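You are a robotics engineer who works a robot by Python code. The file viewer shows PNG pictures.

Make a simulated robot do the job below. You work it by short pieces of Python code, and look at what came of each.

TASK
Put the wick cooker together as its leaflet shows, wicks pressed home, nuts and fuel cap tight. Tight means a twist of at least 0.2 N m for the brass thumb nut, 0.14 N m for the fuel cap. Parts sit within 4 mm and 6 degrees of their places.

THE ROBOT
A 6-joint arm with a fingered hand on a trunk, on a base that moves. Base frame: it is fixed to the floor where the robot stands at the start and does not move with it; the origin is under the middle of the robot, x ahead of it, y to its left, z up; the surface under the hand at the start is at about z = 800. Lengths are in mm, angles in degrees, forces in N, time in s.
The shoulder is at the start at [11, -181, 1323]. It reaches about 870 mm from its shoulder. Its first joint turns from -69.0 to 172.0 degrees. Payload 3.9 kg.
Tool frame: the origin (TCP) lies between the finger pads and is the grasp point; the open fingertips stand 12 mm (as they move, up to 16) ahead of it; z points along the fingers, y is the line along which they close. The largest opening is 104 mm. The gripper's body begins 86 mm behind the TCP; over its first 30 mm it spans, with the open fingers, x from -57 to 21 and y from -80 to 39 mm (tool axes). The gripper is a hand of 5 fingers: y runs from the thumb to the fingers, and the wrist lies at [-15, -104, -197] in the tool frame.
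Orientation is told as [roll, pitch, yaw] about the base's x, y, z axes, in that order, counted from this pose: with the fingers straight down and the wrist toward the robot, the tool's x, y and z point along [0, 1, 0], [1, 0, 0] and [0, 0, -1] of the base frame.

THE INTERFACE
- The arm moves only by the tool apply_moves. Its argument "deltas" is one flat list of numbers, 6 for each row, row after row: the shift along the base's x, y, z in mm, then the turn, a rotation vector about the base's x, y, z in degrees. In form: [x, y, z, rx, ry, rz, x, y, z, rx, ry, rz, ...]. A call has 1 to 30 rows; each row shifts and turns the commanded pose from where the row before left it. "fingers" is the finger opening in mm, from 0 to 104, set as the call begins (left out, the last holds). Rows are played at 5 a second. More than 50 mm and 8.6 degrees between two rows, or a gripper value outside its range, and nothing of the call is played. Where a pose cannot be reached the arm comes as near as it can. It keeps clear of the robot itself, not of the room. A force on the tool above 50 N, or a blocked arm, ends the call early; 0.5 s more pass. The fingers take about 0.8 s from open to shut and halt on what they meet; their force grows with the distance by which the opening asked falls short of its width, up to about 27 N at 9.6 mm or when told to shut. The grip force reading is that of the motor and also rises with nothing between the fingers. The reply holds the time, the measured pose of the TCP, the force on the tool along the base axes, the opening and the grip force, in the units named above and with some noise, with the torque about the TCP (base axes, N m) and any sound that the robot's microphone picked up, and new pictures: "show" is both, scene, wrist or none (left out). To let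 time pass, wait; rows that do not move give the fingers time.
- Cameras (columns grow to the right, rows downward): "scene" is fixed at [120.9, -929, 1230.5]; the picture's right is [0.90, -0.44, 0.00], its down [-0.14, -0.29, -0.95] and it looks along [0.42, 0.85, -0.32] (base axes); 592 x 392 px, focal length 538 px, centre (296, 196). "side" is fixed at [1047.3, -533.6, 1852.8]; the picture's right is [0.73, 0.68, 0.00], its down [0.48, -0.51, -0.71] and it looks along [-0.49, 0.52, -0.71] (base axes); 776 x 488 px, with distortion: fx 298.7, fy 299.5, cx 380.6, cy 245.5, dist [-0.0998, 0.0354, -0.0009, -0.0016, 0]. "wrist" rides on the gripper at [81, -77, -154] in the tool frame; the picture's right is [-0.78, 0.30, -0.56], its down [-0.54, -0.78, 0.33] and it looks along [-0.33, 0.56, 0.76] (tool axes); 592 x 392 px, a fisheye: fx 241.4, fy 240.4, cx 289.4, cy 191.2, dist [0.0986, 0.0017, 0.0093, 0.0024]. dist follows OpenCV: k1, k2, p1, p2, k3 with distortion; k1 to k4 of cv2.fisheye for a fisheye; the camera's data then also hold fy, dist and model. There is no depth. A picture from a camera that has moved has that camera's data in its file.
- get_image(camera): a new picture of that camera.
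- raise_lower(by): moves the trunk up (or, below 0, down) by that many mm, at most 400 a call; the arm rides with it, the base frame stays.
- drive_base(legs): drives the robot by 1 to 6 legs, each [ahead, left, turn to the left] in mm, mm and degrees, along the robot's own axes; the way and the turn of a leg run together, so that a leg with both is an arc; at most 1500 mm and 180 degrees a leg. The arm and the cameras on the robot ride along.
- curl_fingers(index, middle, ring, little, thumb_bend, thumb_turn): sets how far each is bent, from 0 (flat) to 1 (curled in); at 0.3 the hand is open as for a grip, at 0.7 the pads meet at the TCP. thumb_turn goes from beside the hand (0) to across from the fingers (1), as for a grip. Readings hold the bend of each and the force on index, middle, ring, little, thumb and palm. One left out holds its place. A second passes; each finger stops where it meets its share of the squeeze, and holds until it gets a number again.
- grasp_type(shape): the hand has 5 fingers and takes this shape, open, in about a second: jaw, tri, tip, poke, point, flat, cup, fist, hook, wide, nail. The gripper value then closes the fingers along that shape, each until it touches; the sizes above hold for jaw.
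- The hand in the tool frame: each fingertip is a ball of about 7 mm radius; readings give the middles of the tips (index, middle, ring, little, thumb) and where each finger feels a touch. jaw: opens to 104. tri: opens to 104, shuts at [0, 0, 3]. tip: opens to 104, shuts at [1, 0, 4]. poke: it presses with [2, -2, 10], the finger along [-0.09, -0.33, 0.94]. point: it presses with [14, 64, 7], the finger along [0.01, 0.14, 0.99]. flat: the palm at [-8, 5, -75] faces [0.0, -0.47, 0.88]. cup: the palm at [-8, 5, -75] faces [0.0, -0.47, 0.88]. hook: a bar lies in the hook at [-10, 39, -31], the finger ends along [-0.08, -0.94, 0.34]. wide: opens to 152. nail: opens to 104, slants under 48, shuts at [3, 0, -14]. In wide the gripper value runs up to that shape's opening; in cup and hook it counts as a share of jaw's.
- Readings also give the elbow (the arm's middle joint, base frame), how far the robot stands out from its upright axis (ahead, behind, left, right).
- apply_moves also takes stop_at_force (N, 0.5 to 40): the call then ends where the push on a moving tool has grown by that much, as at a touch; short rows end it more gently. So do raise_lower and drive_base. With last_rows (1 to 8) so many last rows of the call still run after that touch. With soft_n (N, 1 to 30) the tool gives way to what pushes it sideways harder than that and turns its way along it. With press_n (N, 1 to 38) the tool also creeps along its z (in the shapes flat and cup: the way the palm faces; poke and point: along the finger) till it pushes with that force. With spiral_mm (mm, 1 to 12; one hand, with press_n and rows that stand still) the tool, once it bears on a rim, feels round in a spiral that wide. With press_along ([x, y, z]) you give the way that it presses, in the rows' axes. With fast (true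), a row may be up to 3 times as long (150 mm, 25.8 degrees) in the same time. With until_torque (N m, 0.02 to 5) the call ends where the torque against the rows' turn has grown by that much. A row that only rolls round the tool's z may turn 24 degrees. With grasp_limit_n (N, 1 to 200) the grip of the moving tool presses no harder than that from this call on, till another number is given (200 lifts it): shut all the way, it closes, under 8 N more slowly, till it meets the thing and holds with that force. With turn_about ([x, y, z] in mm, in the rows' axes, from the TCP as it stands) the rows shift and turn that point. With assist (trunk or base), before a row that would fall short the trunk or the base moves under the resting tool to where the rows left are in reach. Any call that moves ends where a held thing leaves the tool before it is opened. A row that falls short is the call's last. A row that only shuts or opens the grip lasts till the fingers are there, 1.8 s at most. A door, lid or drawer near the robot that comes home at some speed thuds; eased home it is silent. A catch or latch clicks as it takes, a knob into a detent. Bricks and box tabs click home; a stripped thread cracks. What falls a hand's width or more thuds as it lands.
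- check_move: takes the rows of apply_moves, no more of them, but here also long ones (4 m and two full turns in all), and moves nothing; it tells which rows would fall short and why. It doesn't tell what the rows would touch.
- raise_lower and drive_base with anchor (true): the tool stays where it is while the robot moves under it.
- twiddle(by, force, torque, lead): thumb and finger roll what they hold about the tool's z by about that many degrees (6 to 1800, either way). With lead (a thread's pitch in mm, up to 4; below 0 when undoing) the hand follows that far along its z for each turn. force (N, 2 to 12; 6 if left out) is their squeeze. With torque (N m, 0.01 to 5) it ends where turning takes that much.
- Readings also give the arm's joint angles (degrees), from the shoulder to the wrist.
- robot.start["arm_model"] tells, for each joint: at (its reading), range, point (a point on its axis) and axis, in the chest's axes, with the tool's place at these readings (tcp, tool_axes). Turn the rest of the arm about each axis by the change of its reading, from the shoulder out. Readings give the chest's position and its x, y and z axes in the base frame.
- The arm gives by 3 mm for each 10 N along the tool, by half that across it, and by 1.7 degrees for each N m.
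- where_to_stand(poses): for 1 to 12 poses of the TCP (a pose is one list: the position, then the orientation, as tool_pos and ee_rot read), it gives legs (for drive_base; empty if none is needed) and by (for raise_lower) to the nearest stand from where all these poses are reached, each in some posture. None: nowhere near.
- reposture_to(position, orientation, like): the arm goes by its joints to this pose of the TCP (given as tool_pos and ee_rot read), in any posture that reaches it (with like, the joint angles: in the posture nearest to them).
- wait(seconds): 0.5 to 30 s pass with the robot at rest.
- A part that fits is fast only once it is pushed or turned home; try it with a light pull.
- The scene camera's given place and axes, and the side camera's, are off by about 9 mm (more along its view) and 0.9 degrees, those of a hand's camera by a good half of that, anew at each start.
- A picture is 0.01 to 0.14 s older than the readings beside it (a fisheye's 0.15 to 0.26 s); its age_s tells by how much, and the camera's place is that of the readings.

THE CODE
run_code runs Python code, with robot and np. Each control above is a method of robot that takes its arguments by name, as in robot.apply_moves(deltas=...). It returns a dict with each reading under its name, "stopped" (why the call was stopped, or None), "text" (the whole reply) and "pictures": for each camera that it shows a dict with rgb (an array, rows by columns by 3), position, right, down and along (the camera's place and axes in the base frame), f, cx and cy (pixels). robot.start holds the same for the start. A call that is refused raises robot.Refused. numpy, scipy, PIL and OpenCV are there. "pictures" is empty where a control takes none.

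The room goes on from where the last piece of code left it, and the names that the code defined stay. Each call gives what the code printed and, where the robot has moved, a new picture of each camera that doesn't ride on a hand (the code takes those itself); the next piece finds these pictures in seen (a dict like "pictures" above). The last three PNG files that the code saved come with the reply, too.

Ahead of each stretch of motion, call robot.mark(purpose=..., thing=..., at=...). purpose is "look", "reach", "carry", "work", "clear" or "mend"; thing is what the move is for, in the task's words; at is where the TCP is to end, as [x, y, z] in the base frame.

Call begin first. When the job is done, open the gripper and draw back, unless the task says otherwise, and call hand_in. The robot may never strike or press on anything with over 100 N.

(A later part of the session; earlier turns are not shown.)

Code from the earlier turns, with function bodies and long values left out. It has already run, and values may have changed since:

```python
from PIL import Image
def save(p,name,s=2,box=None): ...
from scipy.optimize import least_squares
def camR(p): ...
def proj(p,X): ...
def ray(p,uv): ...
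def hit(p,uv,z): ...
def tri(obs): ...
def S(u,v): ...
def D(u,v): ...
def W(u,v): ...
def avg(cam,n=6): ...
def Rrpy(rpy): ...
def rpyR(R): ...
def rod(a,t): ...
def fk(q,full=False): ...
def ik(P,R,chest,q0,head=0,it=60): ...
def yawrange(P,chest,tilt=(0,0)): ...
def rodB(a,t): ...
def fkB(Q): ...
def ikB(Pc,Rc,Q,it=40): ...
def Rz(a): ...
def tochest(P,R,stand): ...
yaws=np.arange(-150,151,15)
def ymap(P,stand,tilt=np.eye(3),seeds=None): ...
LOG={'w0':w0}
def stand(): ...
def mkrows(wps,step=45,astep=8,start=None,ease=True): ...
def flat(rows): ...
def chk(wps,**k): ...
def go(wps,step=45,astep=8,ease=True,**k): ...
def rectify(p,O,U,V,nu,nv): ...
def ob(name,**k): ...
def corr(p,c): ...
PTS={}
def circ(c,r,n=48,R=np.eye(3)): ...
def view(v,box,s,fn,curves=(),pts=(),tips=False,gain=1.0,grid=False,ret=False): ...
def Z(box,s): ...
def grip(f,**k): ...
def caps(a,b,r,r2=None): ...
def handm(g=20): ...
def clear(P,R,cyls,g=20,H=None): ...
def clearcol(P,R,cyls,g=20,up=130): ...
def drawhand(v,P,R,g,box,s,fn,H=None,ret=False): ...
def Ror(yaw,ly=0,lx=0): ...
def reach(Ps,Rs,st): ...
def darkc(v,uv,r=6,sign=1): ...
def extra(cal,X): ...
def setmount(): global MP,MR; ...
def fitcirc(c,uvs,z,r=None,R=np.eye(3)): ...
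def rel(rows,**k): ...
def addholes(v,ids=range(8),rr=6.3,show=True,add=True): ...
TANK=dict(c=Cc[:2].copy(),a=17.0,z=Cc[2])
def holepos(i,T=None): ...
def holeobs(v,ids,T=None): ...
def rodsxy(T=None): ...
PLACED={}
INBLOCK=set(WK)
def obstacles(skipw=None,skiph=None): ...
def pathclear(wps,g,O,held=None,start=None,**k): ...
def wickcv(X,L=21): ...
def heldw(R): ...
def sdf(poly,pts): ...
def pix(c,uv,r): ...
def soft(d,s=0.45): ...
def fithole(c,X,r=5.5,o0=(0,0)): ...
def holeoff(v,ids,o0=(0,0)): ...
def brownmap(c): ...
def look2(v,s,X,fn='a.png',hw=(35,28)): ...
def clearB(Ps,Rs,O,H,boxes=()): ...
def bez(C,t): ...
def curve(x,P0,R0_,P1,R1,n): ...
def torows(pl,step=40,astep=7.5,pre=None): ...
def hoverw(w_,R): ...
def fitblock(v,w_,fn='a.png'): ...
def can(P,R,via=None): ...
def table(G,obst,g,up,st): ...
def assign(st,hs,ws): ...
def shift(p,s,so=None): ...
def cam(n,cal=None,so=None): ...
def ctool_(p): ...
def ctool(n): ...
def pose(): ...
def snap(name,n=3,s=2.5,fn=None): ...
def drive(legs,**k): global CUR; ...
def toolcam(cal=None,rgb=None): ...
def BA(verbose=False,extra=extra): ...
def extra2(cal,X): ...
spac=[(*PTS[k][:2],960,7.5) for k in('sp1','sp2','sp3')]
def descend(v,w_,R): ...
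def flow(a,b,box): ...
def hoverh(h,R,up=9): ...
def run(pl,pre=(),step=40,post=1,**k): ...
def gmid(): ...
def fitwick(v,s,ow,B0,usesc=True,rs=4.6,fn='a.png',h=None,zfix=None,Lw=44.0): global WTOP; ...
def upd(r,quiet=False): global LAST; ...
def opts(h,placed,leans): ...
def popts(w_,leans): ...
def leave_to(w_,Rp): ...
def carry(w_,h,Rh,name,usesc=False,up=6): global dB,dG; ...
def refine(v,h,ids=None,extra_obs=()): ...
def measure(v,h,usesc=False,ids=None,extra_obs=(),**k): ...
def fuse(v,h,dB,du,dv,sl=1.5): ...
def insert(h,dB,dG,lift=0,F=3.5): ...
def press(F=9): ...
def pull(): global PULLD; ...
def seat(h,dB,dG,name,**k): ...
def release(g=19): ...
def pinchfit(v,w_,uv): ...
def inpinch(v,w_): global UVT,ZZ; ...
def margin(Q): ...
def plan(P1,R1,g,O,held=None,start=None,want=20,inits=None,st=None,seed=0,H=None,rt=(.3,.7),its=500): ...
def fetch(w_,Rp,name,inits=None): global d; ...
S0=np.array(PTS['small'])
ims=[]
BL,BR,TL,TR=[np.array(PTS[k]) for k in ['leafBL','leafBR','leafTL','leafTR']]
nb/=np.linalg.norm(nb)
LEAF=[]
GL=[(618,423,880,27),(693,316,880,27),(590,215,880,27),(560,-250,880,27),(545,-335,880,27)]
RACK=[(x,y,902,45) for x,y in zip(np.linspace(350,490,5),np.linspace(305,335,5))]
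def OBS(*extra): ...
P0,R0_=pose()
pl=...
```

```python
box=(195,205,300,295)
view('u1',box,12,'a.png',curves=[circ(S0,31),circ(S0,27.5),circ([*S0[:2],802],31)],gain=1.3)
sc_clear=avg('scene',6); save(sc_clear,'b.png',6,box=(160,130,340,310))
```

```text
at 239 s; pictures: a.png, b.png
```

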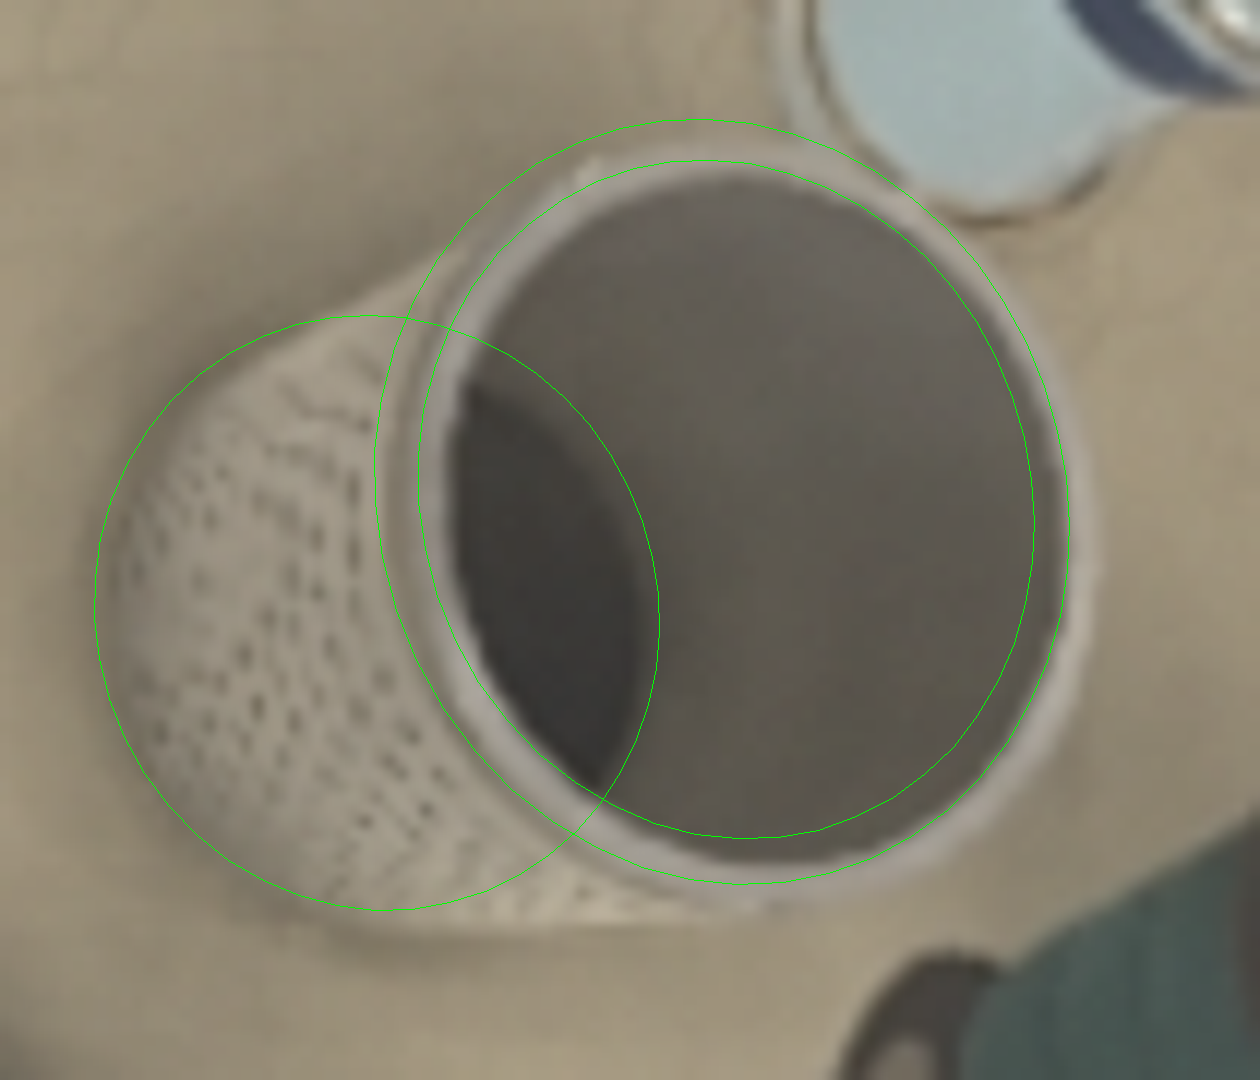

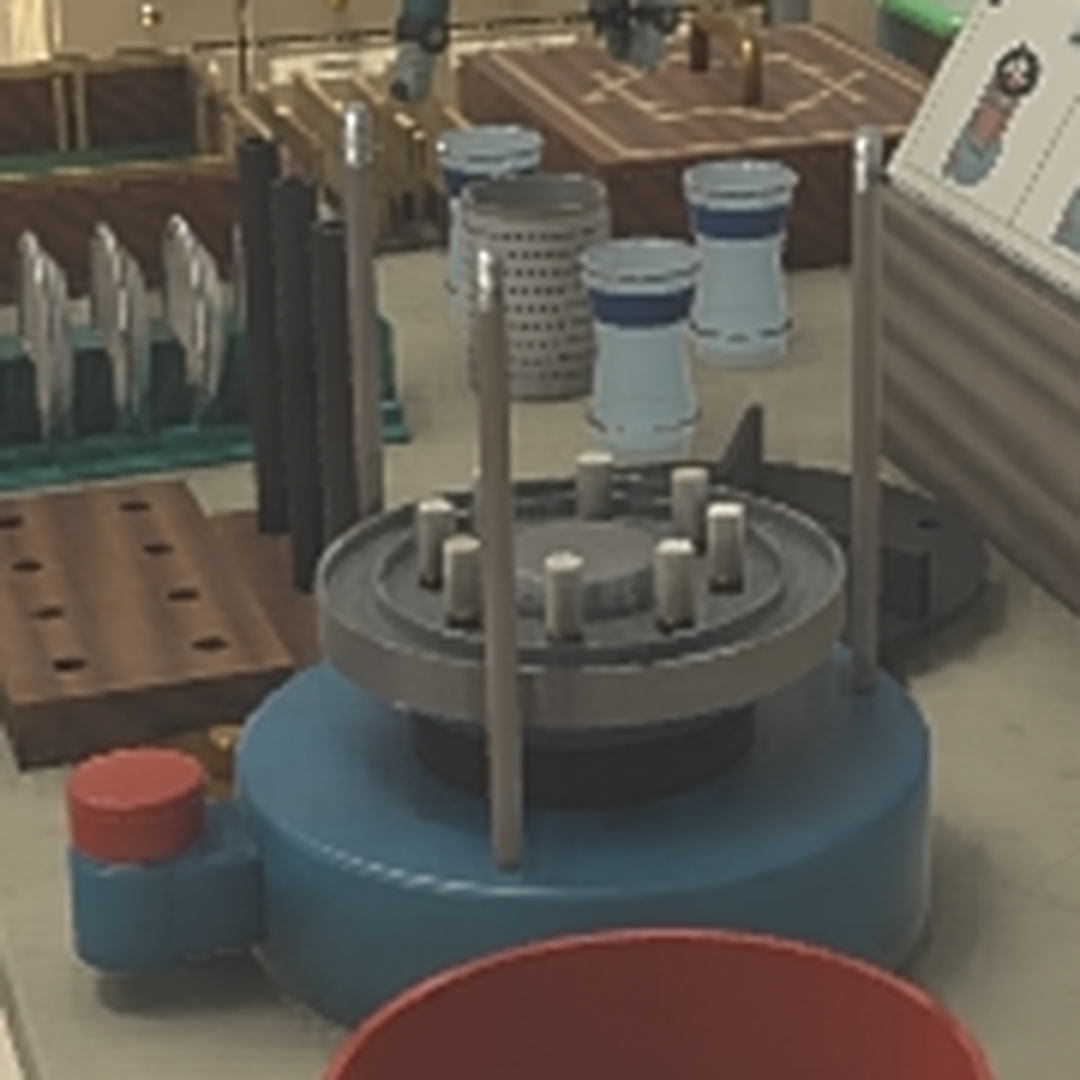

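```python
from scipy import ndimage as ndi
def gray(c,w=(1/3,1/3,1/3)): return ndi.gaussian_filter(c['rgb'].astype(float)@np.array(w),0.4)
def edgepts(c,C,r,sign,angs=None,span=3.0,w=(1/3,1/3,1/3),R=np.eye(3),thr=2.0):
    """edge points near a circle; sign=+1 if brighter outward"""
    G=gray(c,w); out=[]
    for a in (np.arange(0,360,8) if angs is None else angs):
        u=R@np.array([np.cos(np.radians(a)),np.sin(np.radians(a)),0]); t=R@np.array([-np.sin(np.radians(a)),np.cos(np.radians(a)),0])
        p0,p1,p2=proj(c,[C+u*r,C+u*r+t*0.2,C+u*(r+0.2)]); tt=(p1-p0)/np.linalg.norm(p1-p0); n=np.array([-tt[1],tt[0]]); n*=np.sign(n@(p2-p0))
        s=np.arange(-span,span+.01,0.1); pr=np.mean([ndi.map_coordinates(G,((p0+tt*k)[None]+s[:,None]*n)[:,::-1].T,order=3,mode='nearest',prefilter=False) for k in(-.6,0,.6)],0)
        g=np.gradient(pr,0.1)*sign if sign else np.abs(np.gradient(pr,0.1)); i=int(np.argmax(g))
        if 0<i<len(s)-1 and g[i]>thr: out.append((a,p0+s[i]*n,g[i]))
    return out
def fitrim(c,C,r,sign,angs=None,span=3.0,fixr=False,its=2,**k):
    C=np.array(C,float)
    for it in range(its):
        E=edgepts(c,C,r,sign,angs,span if it==0 else min(span,1.5),**k); X=np.array([hit(c,uv,C[2]) for a,uv,g in E])[:,:2]
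        f=lambda x:np.linalg.norm(X-x[:2],axis=1)-(r if fixr else x[2])
        s=least_squares(f,np.r_[C[:2],r],loss='soft_l1',f_scale=0.3); C[:2]=s.x[:2]; r=r if fixr else s.x[2]
    print('rim',C.round(1),'r %.2f n %d mad %.2f'%(r,len(E),np.median(np.abs(s.fun))))
    return C,r
for z in (880,884,888):
    X=hit(cam('u1'),Z(box,12)(757,520),z)
    fitrim(cam('u1'),X,27.5,1)
    X=hit(cam('w1'),proj(cam('w1'),S0)[0],z); fitrim(cam('w1'),X,27.5,1,span=2)
    X=hit(cam('w2'),proj(cam('w2'),S0)[0],z); fitrim(cam('w2'),X,27.5,1,span=2)
p=snap('u1b'); fitrim(cam('u1b'),hit(cam('u1'),Z(box,12)(757,520),884),27.5,1)
print(pose()[0],LOG['u1']['tool'][0],LOG['u1b']['tool'][0])
c=cam(sc_clear); Zs=Z((160,130),6); print(tri([(c,Zs(535,193)),(cam('u1'),Z(box,12)(757,520))]))
```

```text
rim [598.2 313.5 880. ] r 28.51 n 45 mad 0.11
rim [597.7 320.2 880. ] r 27.83 n 45 mad 0.04
rim [597.4 315.4 880. ] r 27.80 n 34 mad 0.10
rim [596.3 314.7 884. ] r 27.97 n 45 mad 0.09
rim [596.3 317.8 884. ] r 27.54 n 45 mad 0.03
rim [595.9 316.9 884. ] r 27.52 n 34 mad 0.08
rim [594.5 315.8 888. ] r 27.43 n 45 mad 0.09
rim [594.8 315.4 888. ] r 27.24 n 45 mad 0.06
rim [594.5 318.4 888. ] r 27.22 n 34 mad 0.10
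rim [596.3 314.7 884. ] r 27.97 n 45 mad 0.08
[595.2 318.6 941.4] [596.5 317.8 941. ] [596.5 317.8 941. ]
(array([595.5, 315.5, 885.8]), [array([-0.5,  0.3]), array([ 1.2, -0.8])])
at 239 s; pictures: none, as the robot has not moved
```

```python
Pm=0.5*(pose()[0]+LOG['u1']['tool'][0]); T=np.array([597.3,316.0,871.0]); d=T-Pm; print(d)
robot.mark(purpose='reach',thing='inner sleeve',at=list(T))
r=rel([[d[0]*.6,d[1]*.6,-22],[d[0]*.4,d[1]*.4,-26],[0,0,d[2]+48+6],[0,0,-6]],fingers=82)
r=grip(0,grasp_limit_n=12); print(r['fingertips'],r['finger forces'],r['touch'])
p=snap('u2',fn='a.png')
```

```text
[  1.5  -2.2 -70.2]
t 240.6 P [597.8, 316.9, 870.6] rpy [0.0, 0.0, 14.8] F [0.2, 0.8, -0.5] M [0.0, -0.01, 0.02] gap 81.8 gf 0.1 heard None stop 
t 242.1 P [597.8, 317.0, 870.9] rpy [0.0, 0.0, 14.8] F [-0.5, 0.2, -0.4] M [0.0, -0.01, 0.05] gap 54.8 gf 11.7 heard None stop 
[[9.2, 34.5, 3.5], [-9.4, 33.6, 3.2], [-24.2, -5.8, -58.2], [-36.4, -8.0, -63.5], [-0.4, -35.7, 3.7]] [4.1, 3.8, 0.0, 0.0, 8.2, 0.0] [[7.6, 29.4, 4.4], [-6.2, 29.6, 3.7], None, None, [0.5, -30.1, 3.0]]
at 242 s; pictures: scene, side, a.png
```

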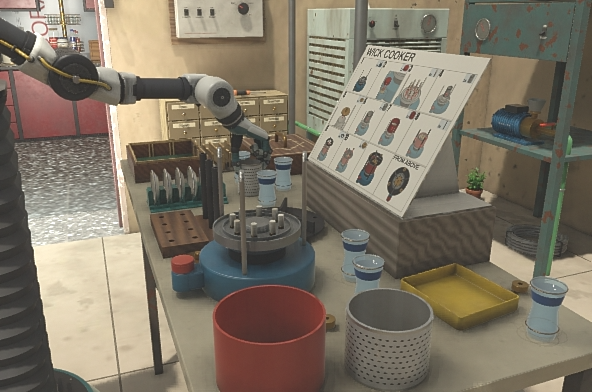

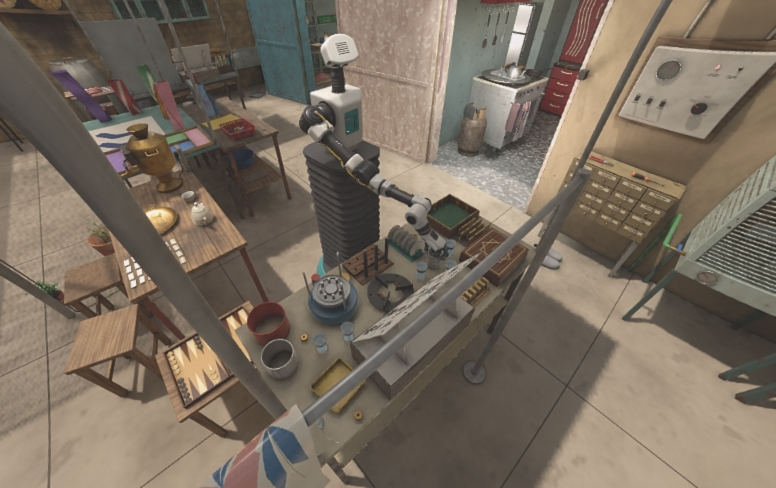

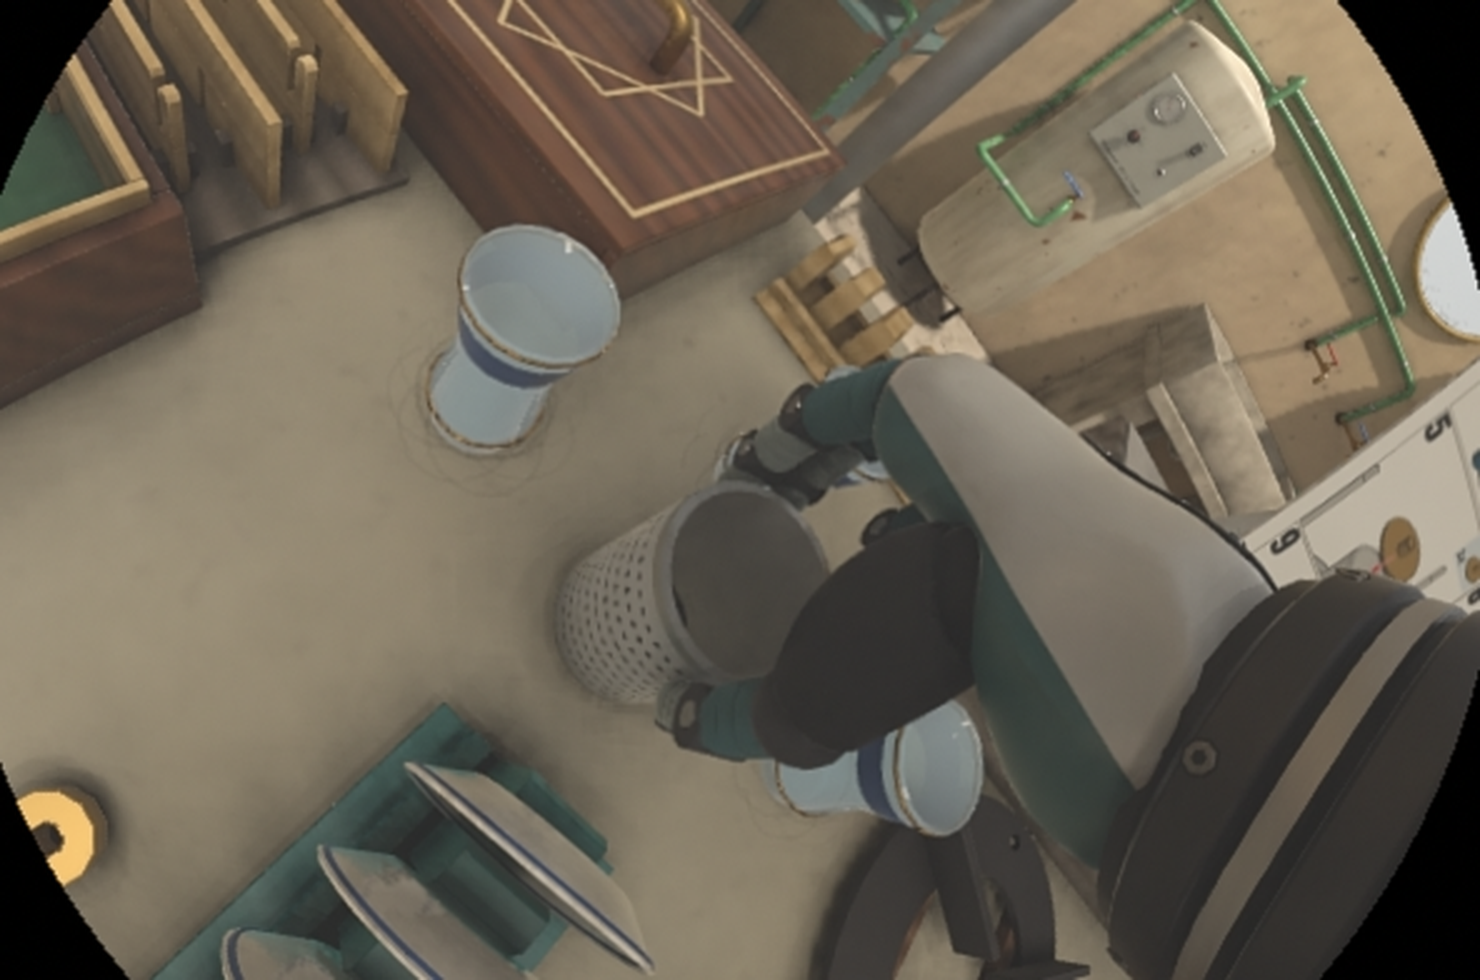

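```python
def handtri(g):
    h=g/2+7; k=g/104; H=handm(g)
    return np.r_[H,caps([-9,h,4],[-9,h+12*(1-k),-15],7,10),caps([-9,h+12*(1-k),-15],[-10,29+24*k,-42],10,11),caps([9,h,4],[9,h+12*(1-k),-15],7,10),caps([9,h+12*(1-k),-15],[9,29+24*k,-42],10,11)]
def tube(r,z0,z1,n=12,s=5,c=(0,0)):
    a=np.linspace(0,2*np.pi,n,endpoint=False)
    return np.array([[c[0]+(r-s+1)*np.cos(t),c[1]+(r-s+1)*np.sin(t),z,s] for z in np.linspace(z0+s,z1-s,3) for t in a])
C=TANK['c']
for y in (-45,-30,-15,0,15,30): print(y,clearB(np.array([[*C,970.]]),np.array([Ror(y)]),rodsxy(),handtri(76)).round(1))
P0,R0_=pose()
pl=plan([C[0],C[1],1006],Ror(-15),58,OBS(),held=tube(31,-15,70),H=handtri(58)[::4],start=(P0+[0,0,30],R0_),want=25,inits=[([570,250,1060],[470,-40,1060]),([580,250,1000],[480,-30,1030])],its=600)
print(pl['Ps'][::20].round())
if pl['ok']:
    robot.mark(purpose='carry',thing='inner sleeve',at=[C[0],C[1],970])
    r=run(pl,pre=[[0,0,10],[0,0,20]],post=2)
    print(r['touch'],r.get('mean force'))
    p=snap('u3',fn='a.png'); s_u3=avg('scene',6)
```

```text
-45 [23.8]
-30 [25.9]
-15 [23.]
0 [23.3]
15 [24.7]
30 [23.8]
plan: length 552 shortfall 0.0 reach margin 6 zmax 1037 [22 31 28 28 45 61 58 44 53 30 28 25]
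[[ 598.  317.  901.]
 [ 594.  308.  935.]
 [ 584.  289.  964.]
 [ 569.  251.  987.]
 [ 549.  194. 1006.]
 [ 528.  124. 1020.]
 [ 505.   49. 1030.]
 [ 483.  -22. 1036.]
 [ 462.  -81. 1037.]
 [ 443. -121. 1028.]]
t 246.2 P [426.4, -141.9, 1005.4] rpy [0.2, -0.4, -14.8] F [0.4, -0.8, -0.7] M [-0.01, 0.02, 0.03] gap 53.8 gf 12.1 heard None stop 
[[7.8, 29.2, 3.9], [-6.7, 28.8, 4.0], None, None, [1.3, -30.4, 3.0]] [-0.39, -0.46, -1.11]
at 246 s; pictures: scene, side, a.png
```

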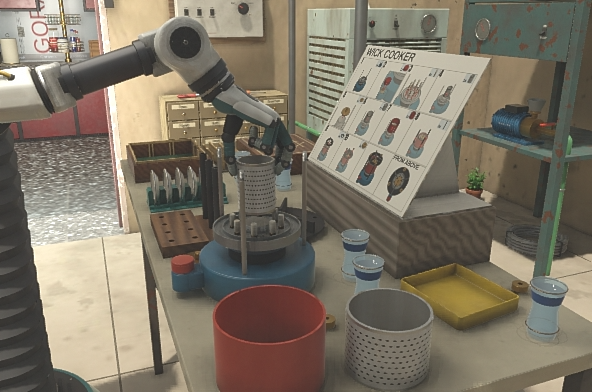

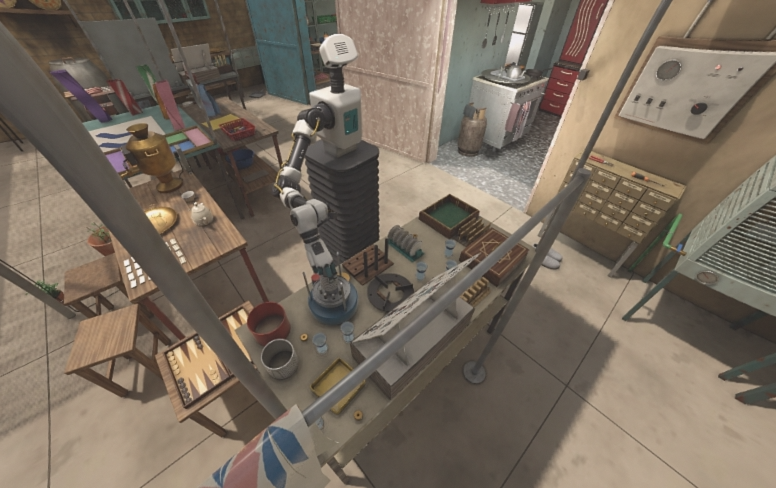

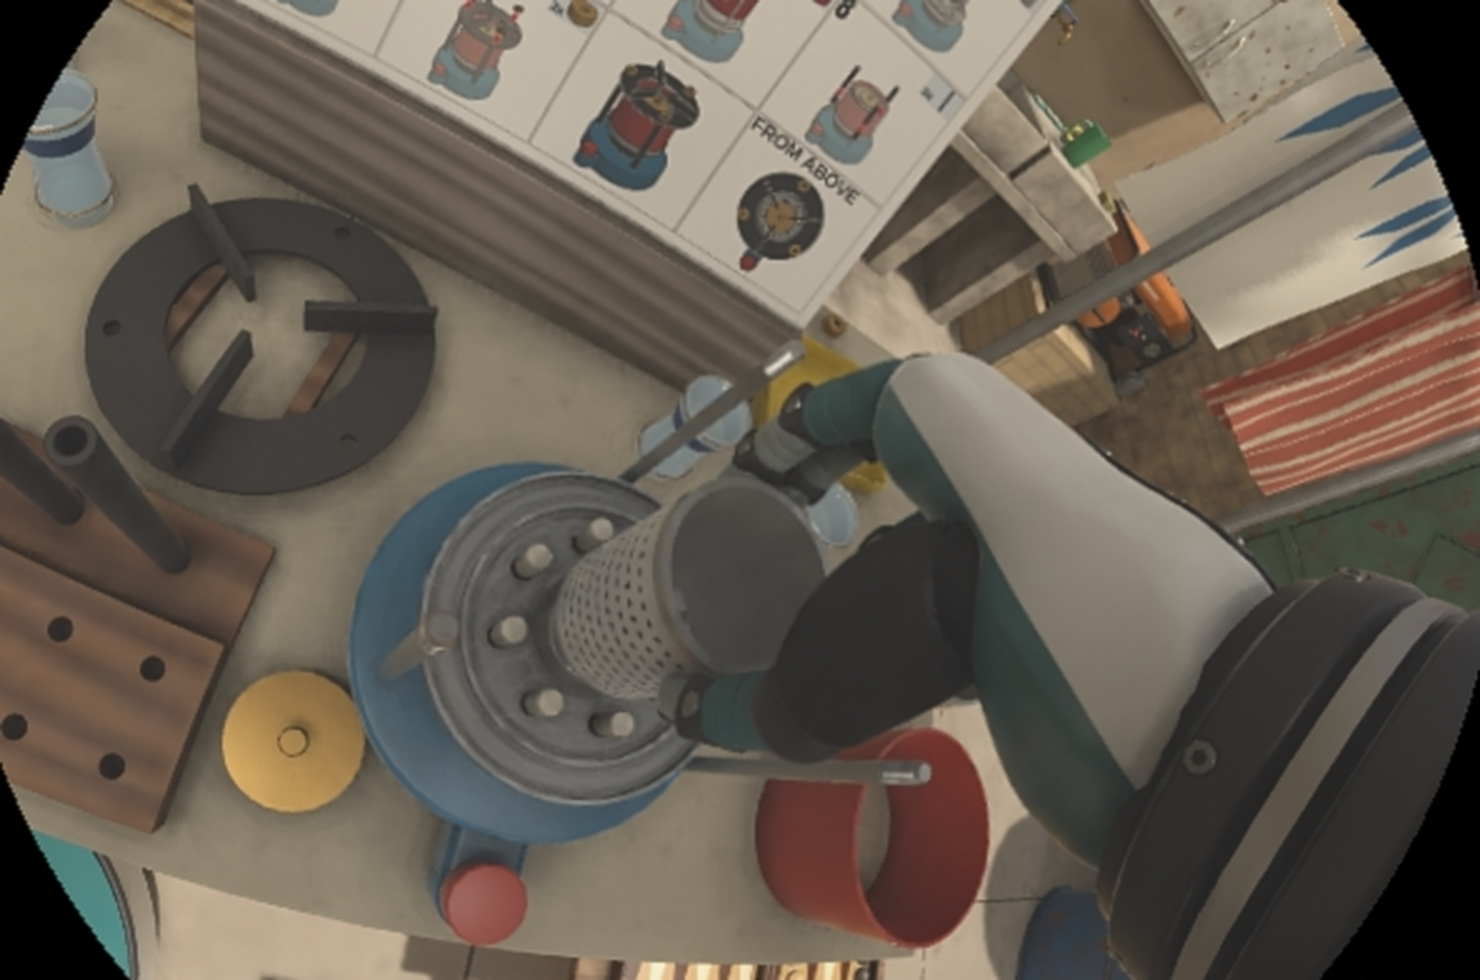

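```python
C3=np.r_[C,0]
Pt,Rt=LOG['u3']['tool']; print(Pt)
cur=[circ(Pt+Rt@[0.5,0,70],30.5),circ(Pt+Rt@[0.5,0,-15],30.5),circ(C3+[0,0,905],72)]+[circ(holepos(i)+[0,0,24],5) for i in range(8)]
view('u3',(160,175,340,330),7,'a.png',curves=cur,gain=1.3)
view(s_u3,(200,140,320,260),9,'b.png',curves=cur,gain=1.3)
```

```text
[ 426.7 -142.  1005.2]
at 246 s; pictures: a.png, b.png
```

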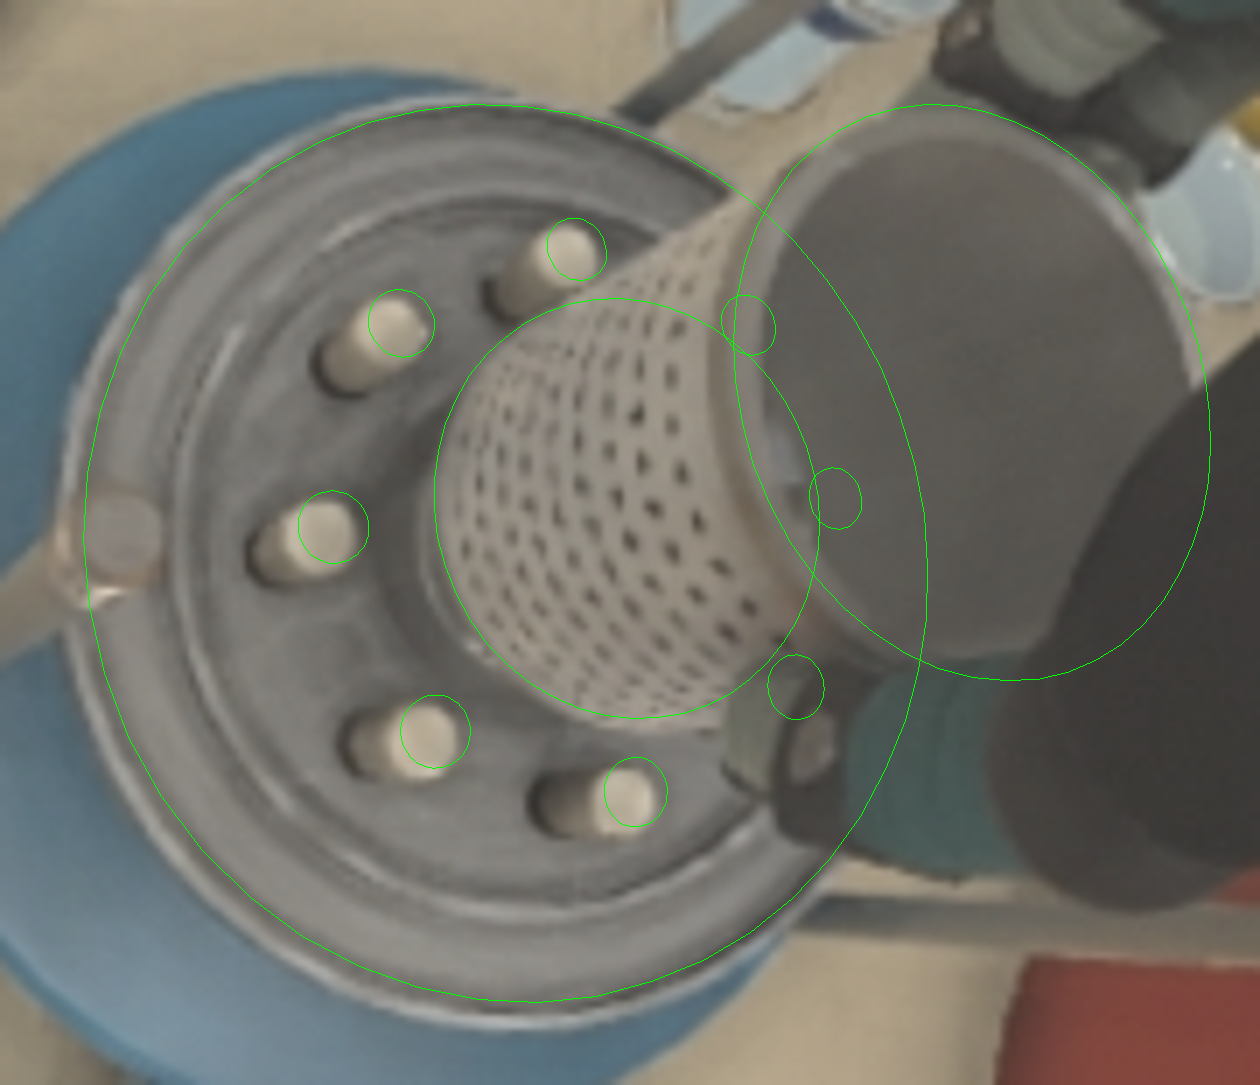

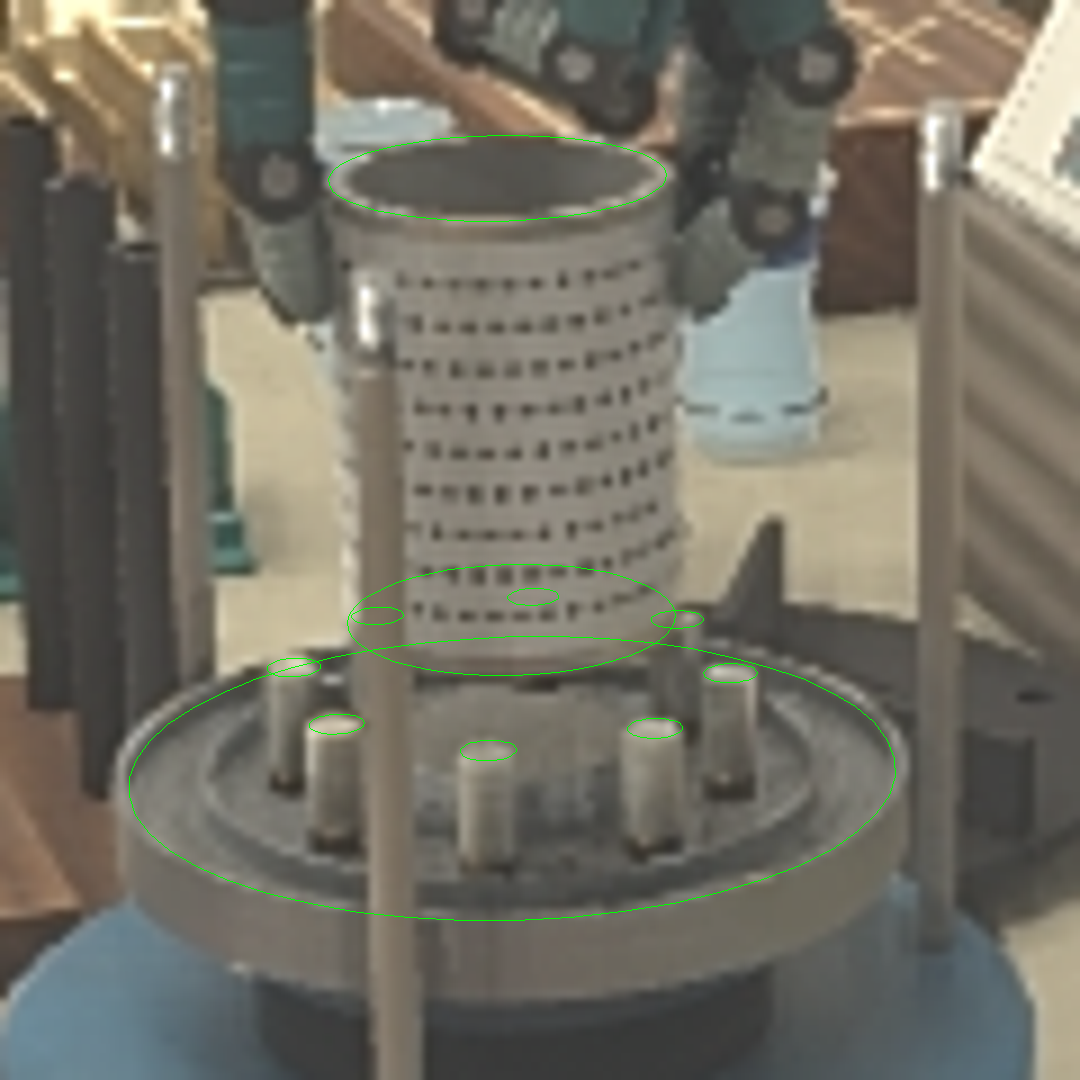

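```python
robot.mark(purpose='carry',thing='inner sleeve',at=[427,-141.3,970])
r=rel([[-0.3,0.6,-8],[0,0,-8],[0,0,-7],[0,0,-5],[0,0,-4],[0,0,-3],[0,0,-2],[0,0,-2]],stop_at_force=3)
print(r['touch'],r['finger forces'])
p=snap('u4'); s_u4=avg('scene',6)
Pt,Rt=LOG['u4']['tool']; print(Pt)
cur=[circ(C3+[0,0,900.7],30.5),circ(C3+[0,0,985.7],30.5)]
view('u4',(160,165,340,320),7,'a.png',curves=cur,gain=1.3)
view(s_u4,(200,140,320,260),9,'b.png',curves=cur,gain=1.3)
```

```text
t 248.7 P [427.4, -141.0, 971.5] rpy [0.1, -0.2, -14.8] F [0.8, -0.8, 0.3] M [-0.02, 0.07, -0.03] gap 53.1 gf 12.2 heard None stop stopped in row 8: the force on the tool changed by as much as was aske
[[8.0, 28.7, 3.8], [-7.3, 29.3, 4.1], None, None, [-0.1, -30.3, 3.6]] [5.7, 5.7, 0.0, 0.0, 11.4, 0.0]
[ 427.4 -140.6  971.4]
at 249 s; pictures: scene, side, a.png, b.png
```

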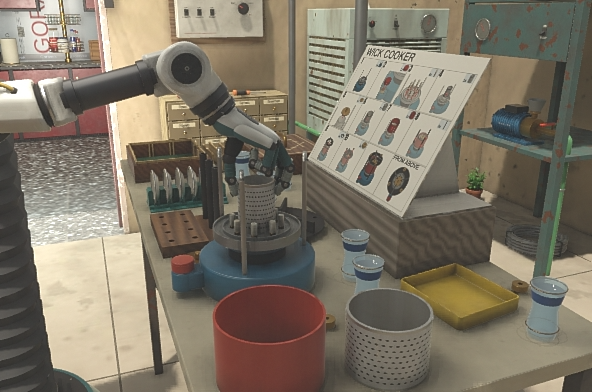

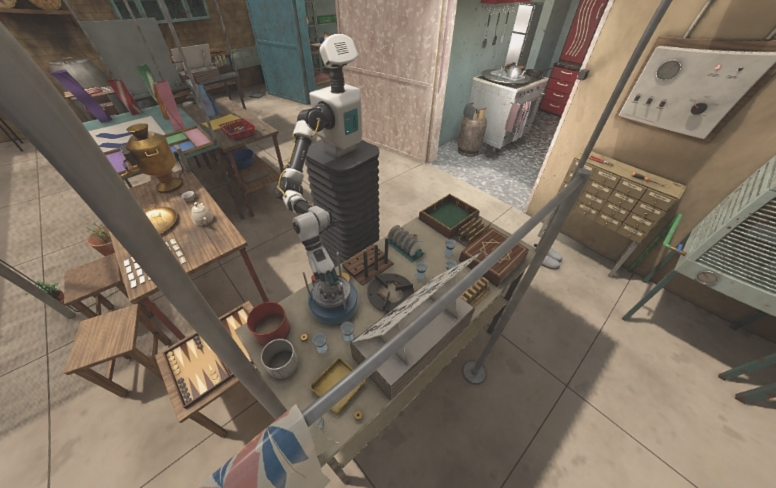

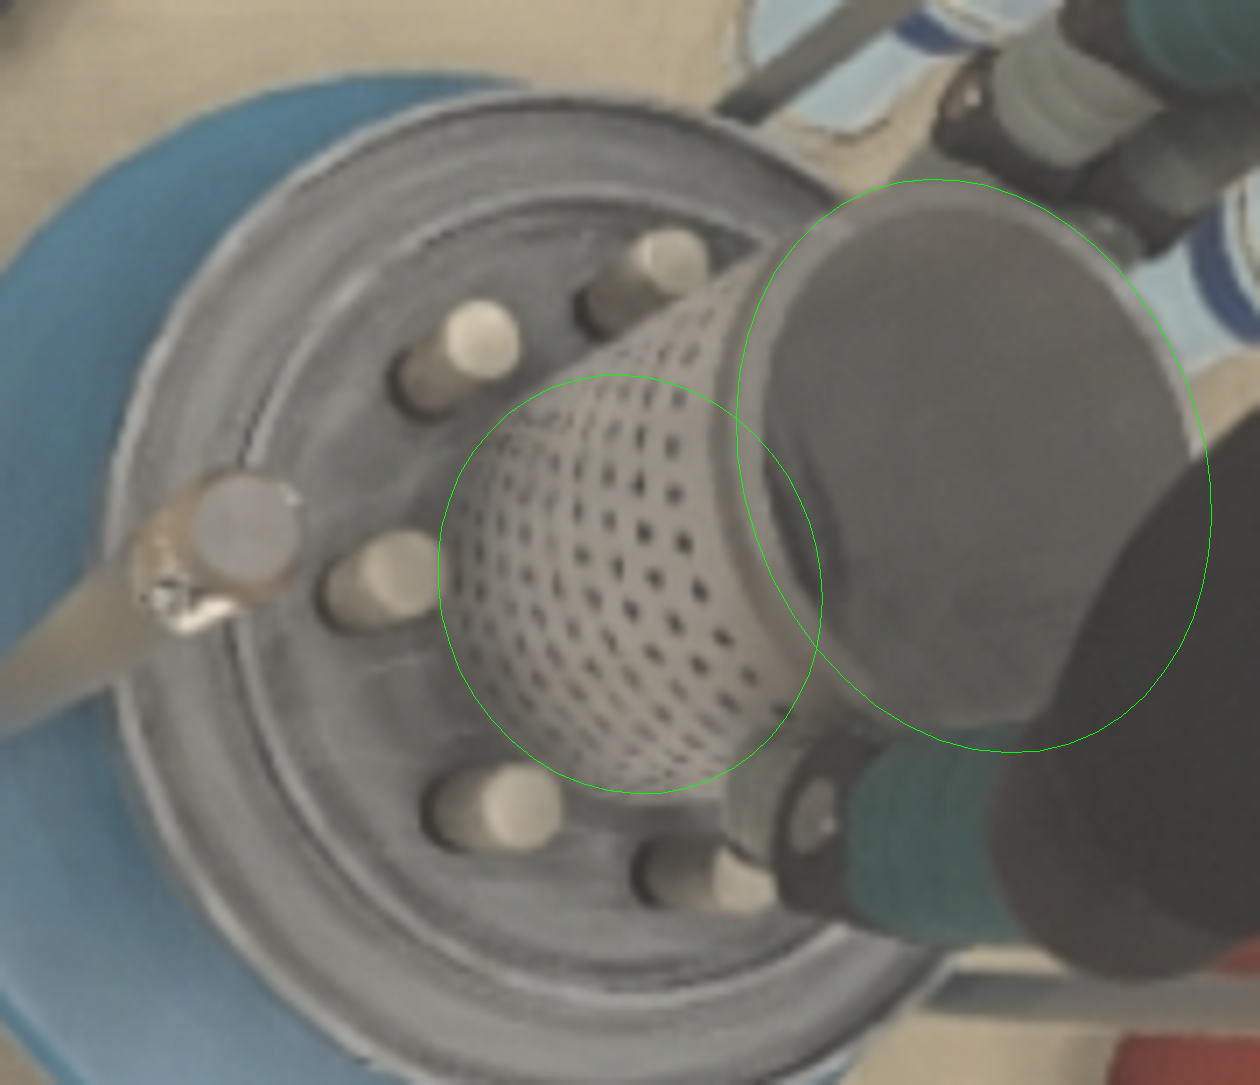

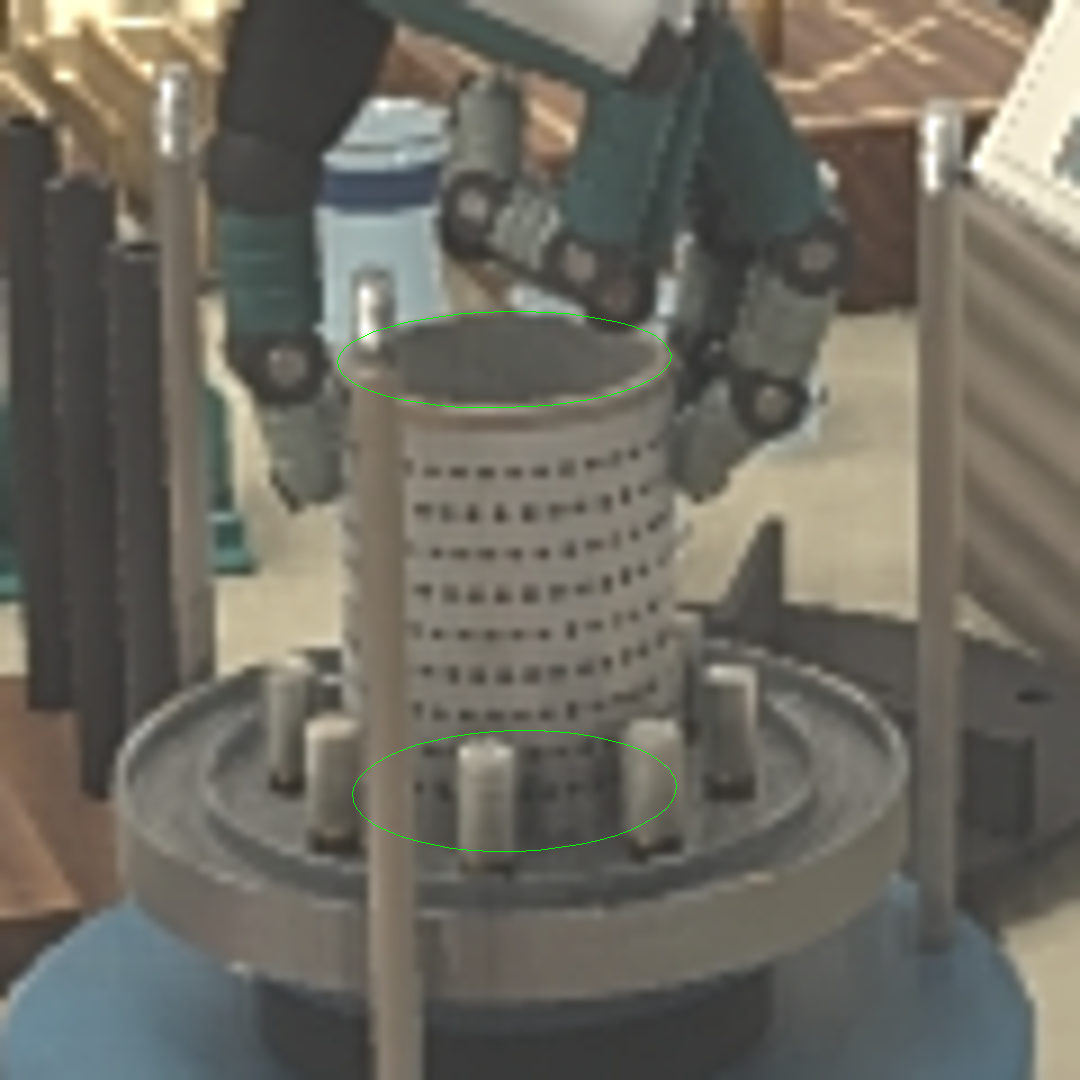

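```python
robot.mark(purpose='clear',thing='inner sleeve',at=[427.4,-141,1003])
r=grip(76,grasp_limit_n=20)
K0=np.array(PTS['knob']); ims=[]
for v in ['u3','u4','m1','k4','w9','n1']:
    c=cam(v); uv=proj(c,K0-[0,0,10])[0]; print(v,uv.round(),np.round(c['position']))
    box=(int(uv[0]-42),int(uv[1]-42),int(uv[0]-42)+84,int(uv[1]-42)+84)
    ims.append(np.array(view(v,box,6,None,curves=[circ(K0,6.5),circ([*K0[:2],812],33)],ret=True,gain=1.2)))
Image.fromarray(np.vstack([np.hstack(ims[:3]),np.hstack(ims[3:])])).save('a.png')
```

```text
t 250.0 P [426.6, -141.7, 971.7] rpy [0.2, -0.1, -14.8] F [-0.8, -0.1, 0.2] M [0.0, 0.03, -0.05] gap 78.8 gf 0.0 heard None stop 
u3 [118. 295.] [ 370.  -45. 1155.]
u4 [117. 297.] [ 371.  -44. 1121.]
m1 [368. 333.] [ 245.  243. 1041.]
k4 [147. 248.] [ 315.  -36. 1109.]
w9 [132. 280.] [ 351.  -29. 1006.]
n1 [337. 365.] [ 224.  158. 1031.]
at 250 s; pictures: scene, side, a.png
```

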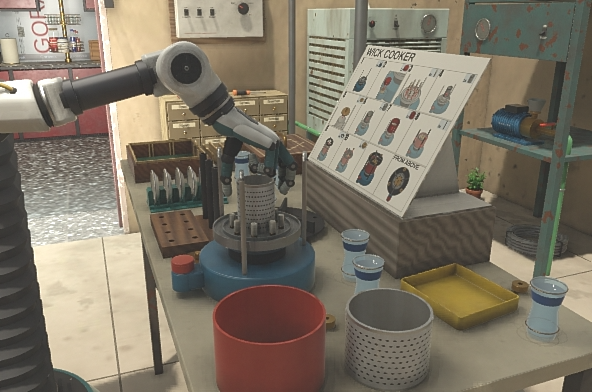

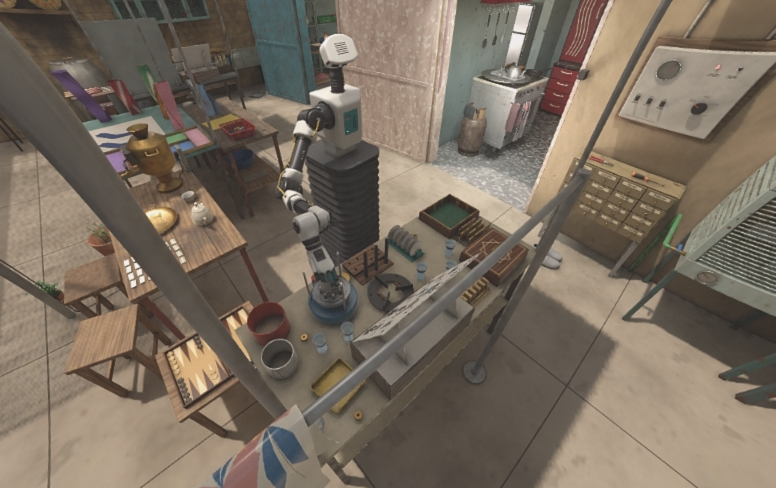

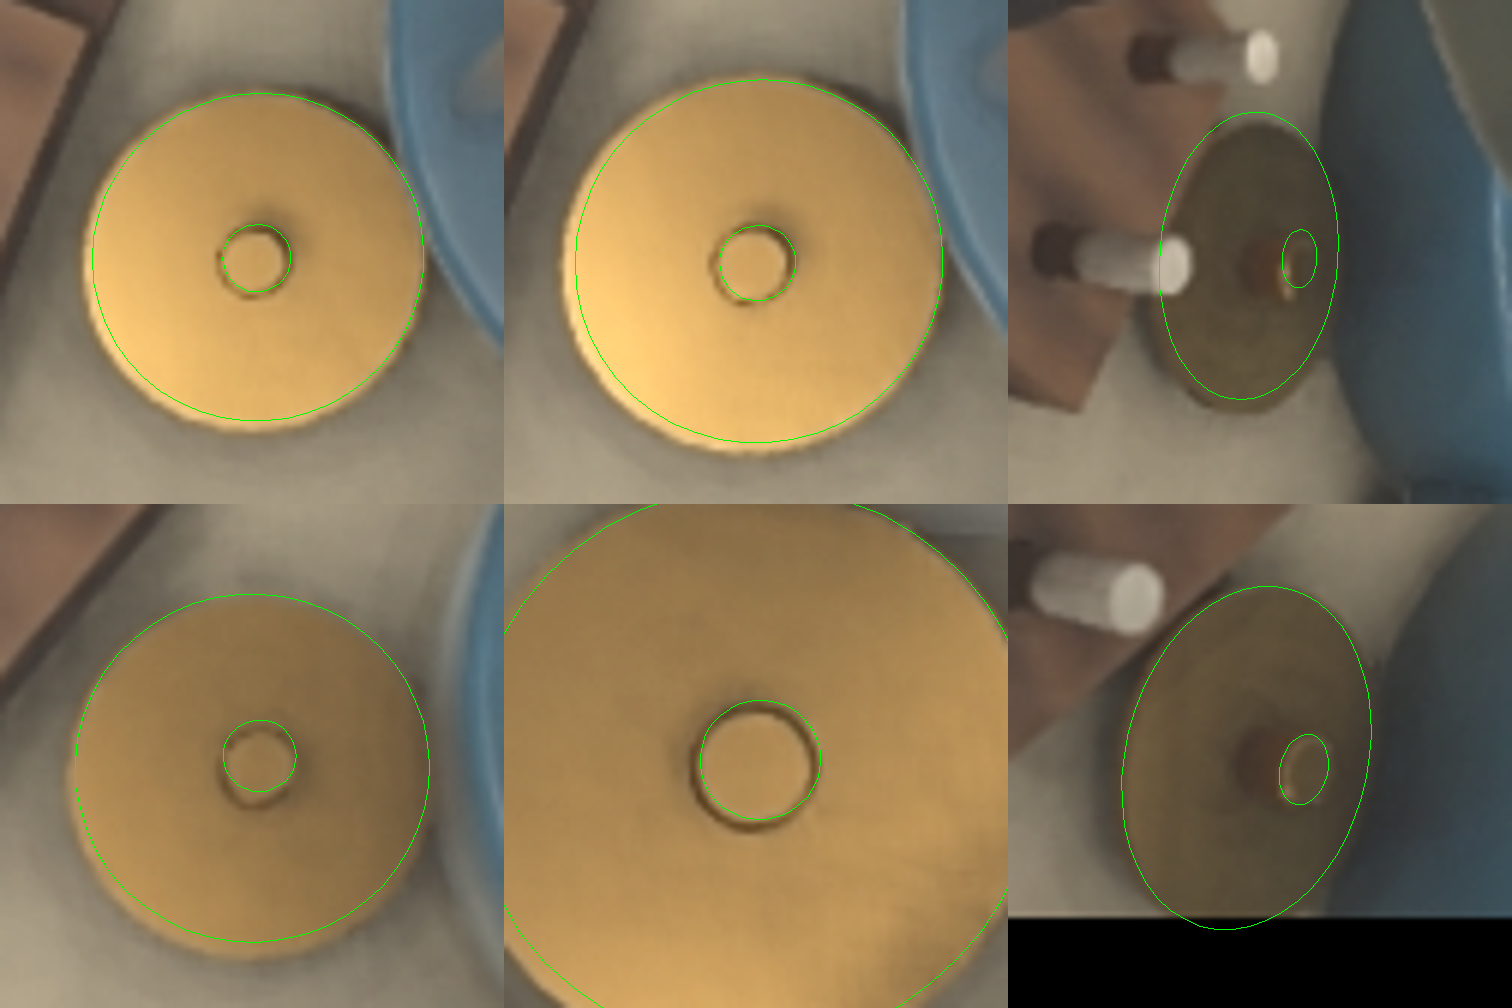

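```python
for v in ['u3','u4','k4']:
    fitrim(cam(v),[352.4,-29,811],34.3,-1,w=(1,0,-1))
cb=[hit(cam('u3'),(x/2.5,y/2.5),830) for x,y in[(160,828),(222,645),(0,550),(0,790)]]; print(np.round(cb))
BLOCK=[(x,y,832,25) for x in (325,350,375,400,425) for y in (48,85,125,165)]
SLV=[(*C,986,31)]; CAP=[(299,-129,882,24),(325,-132,856,22)]
O5=OBS(*BLOCK,*SLV,*CAP)
res=[]
for y in range(-120,31,10):
    row=[]
    for ly,lx in [(0,0),(10,0),(-10,0),(0,10),(0,-10),(-20,0),(20,0)]:
        R=Ror(y,ly,lx); P=np.array([352.4,-29,820])-R@[0.3,-2.6,3.6]
        cl=clearB(P[None],R[None],O5,handm(28))[0]; m=reach([P],[R],stand())[0][0]; row.append('%3.0f/%3.0f'%(cl,m))
    print(y,' '.join(row))
```

```text
rim [352.4 -28.7 811. ] r 33.99 n 45 mad 0.07
rim [352.6 -28.2 811. ] r 34.18 n 45 mad 0.09
rim [351.8 -29.9 811. ] r 33.99 n 45 mad 0.11
[[302.  17. 830.]
 [387.  13. 830.]
 [396. 125. 830.]
 [300.  86. 830.]]
-120   3/ 16  12/ 20  -8/ 15   4/ 16 -15/ 17 -12/-99  15/ 17
-110   1/ 20   6/ 19  -5/ 17  -3/ 19  -8/ 19 -15/ 19  10/ 17
-100  -4/ 21   1/ 20  -9/ 20  -9/ 23  -9/ 18 -18/ 20   5/ 18
-90  -8/ 21  -4/ 20 -11/ 22 -13/ 26  -5/ 17 -14/ 22  -0/ 20
-80 -11/ 21  -8/ 21 -13/ 21 -15/ 26  -5/ 17 -16/ 21  -5/ 22
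-70 -13/ 22 -11/ 23 -14/ 21 -17/ 27  -7/ 17 -15/ 20  -9/ 25
-60 -13/ 23 -13/ 25 -14/ 21 -18/ 28  -7/ 19 -15/ 20 -12/ 29
-50 -13/ 25 -13/ 28 -12/ 22 -17/ 29  -7/ 21 -11/ 19 -14/ 33
-40 -10/ 27 -12/ 32  -8/ 23 -15/ 31  -5/ 24  -6/ 20 -14/ 36
-30  -7/ 29 -10/ 35  -4/ 25 -12/ 32  -2/ 28  -2/ 20 -13/ 35
-20  -3/ 33  -6/ 36   1/ 27 -14/ 34   1/ 32   1/ 22 -10/ 32
-10  -6/ 36 -13/ 34  -2/ 30 -15/ 36   3/ 36  -3/ 24 -19/ 30
0  -7/ 36 -17/ 32  -8/ 33 -13/ 38  -0/ 35  -3/ 27 -27/ 29
10 -11/ 34 -17/ 31 -11/ 36 -14/ 38  -2/ 31   1/ 31 -29/ 30
20 -16/ 32 -14/ 31  -5/ 35 -16/ 37 -11/ 28   7/ 35 -27/ 31
30 -12/ 31 -10/ 32  -1/ 33 -12/ 36 -12/ 27  10/ 36 -24/ 33
at 250 s; pictures: none, as the robot has not moved
```

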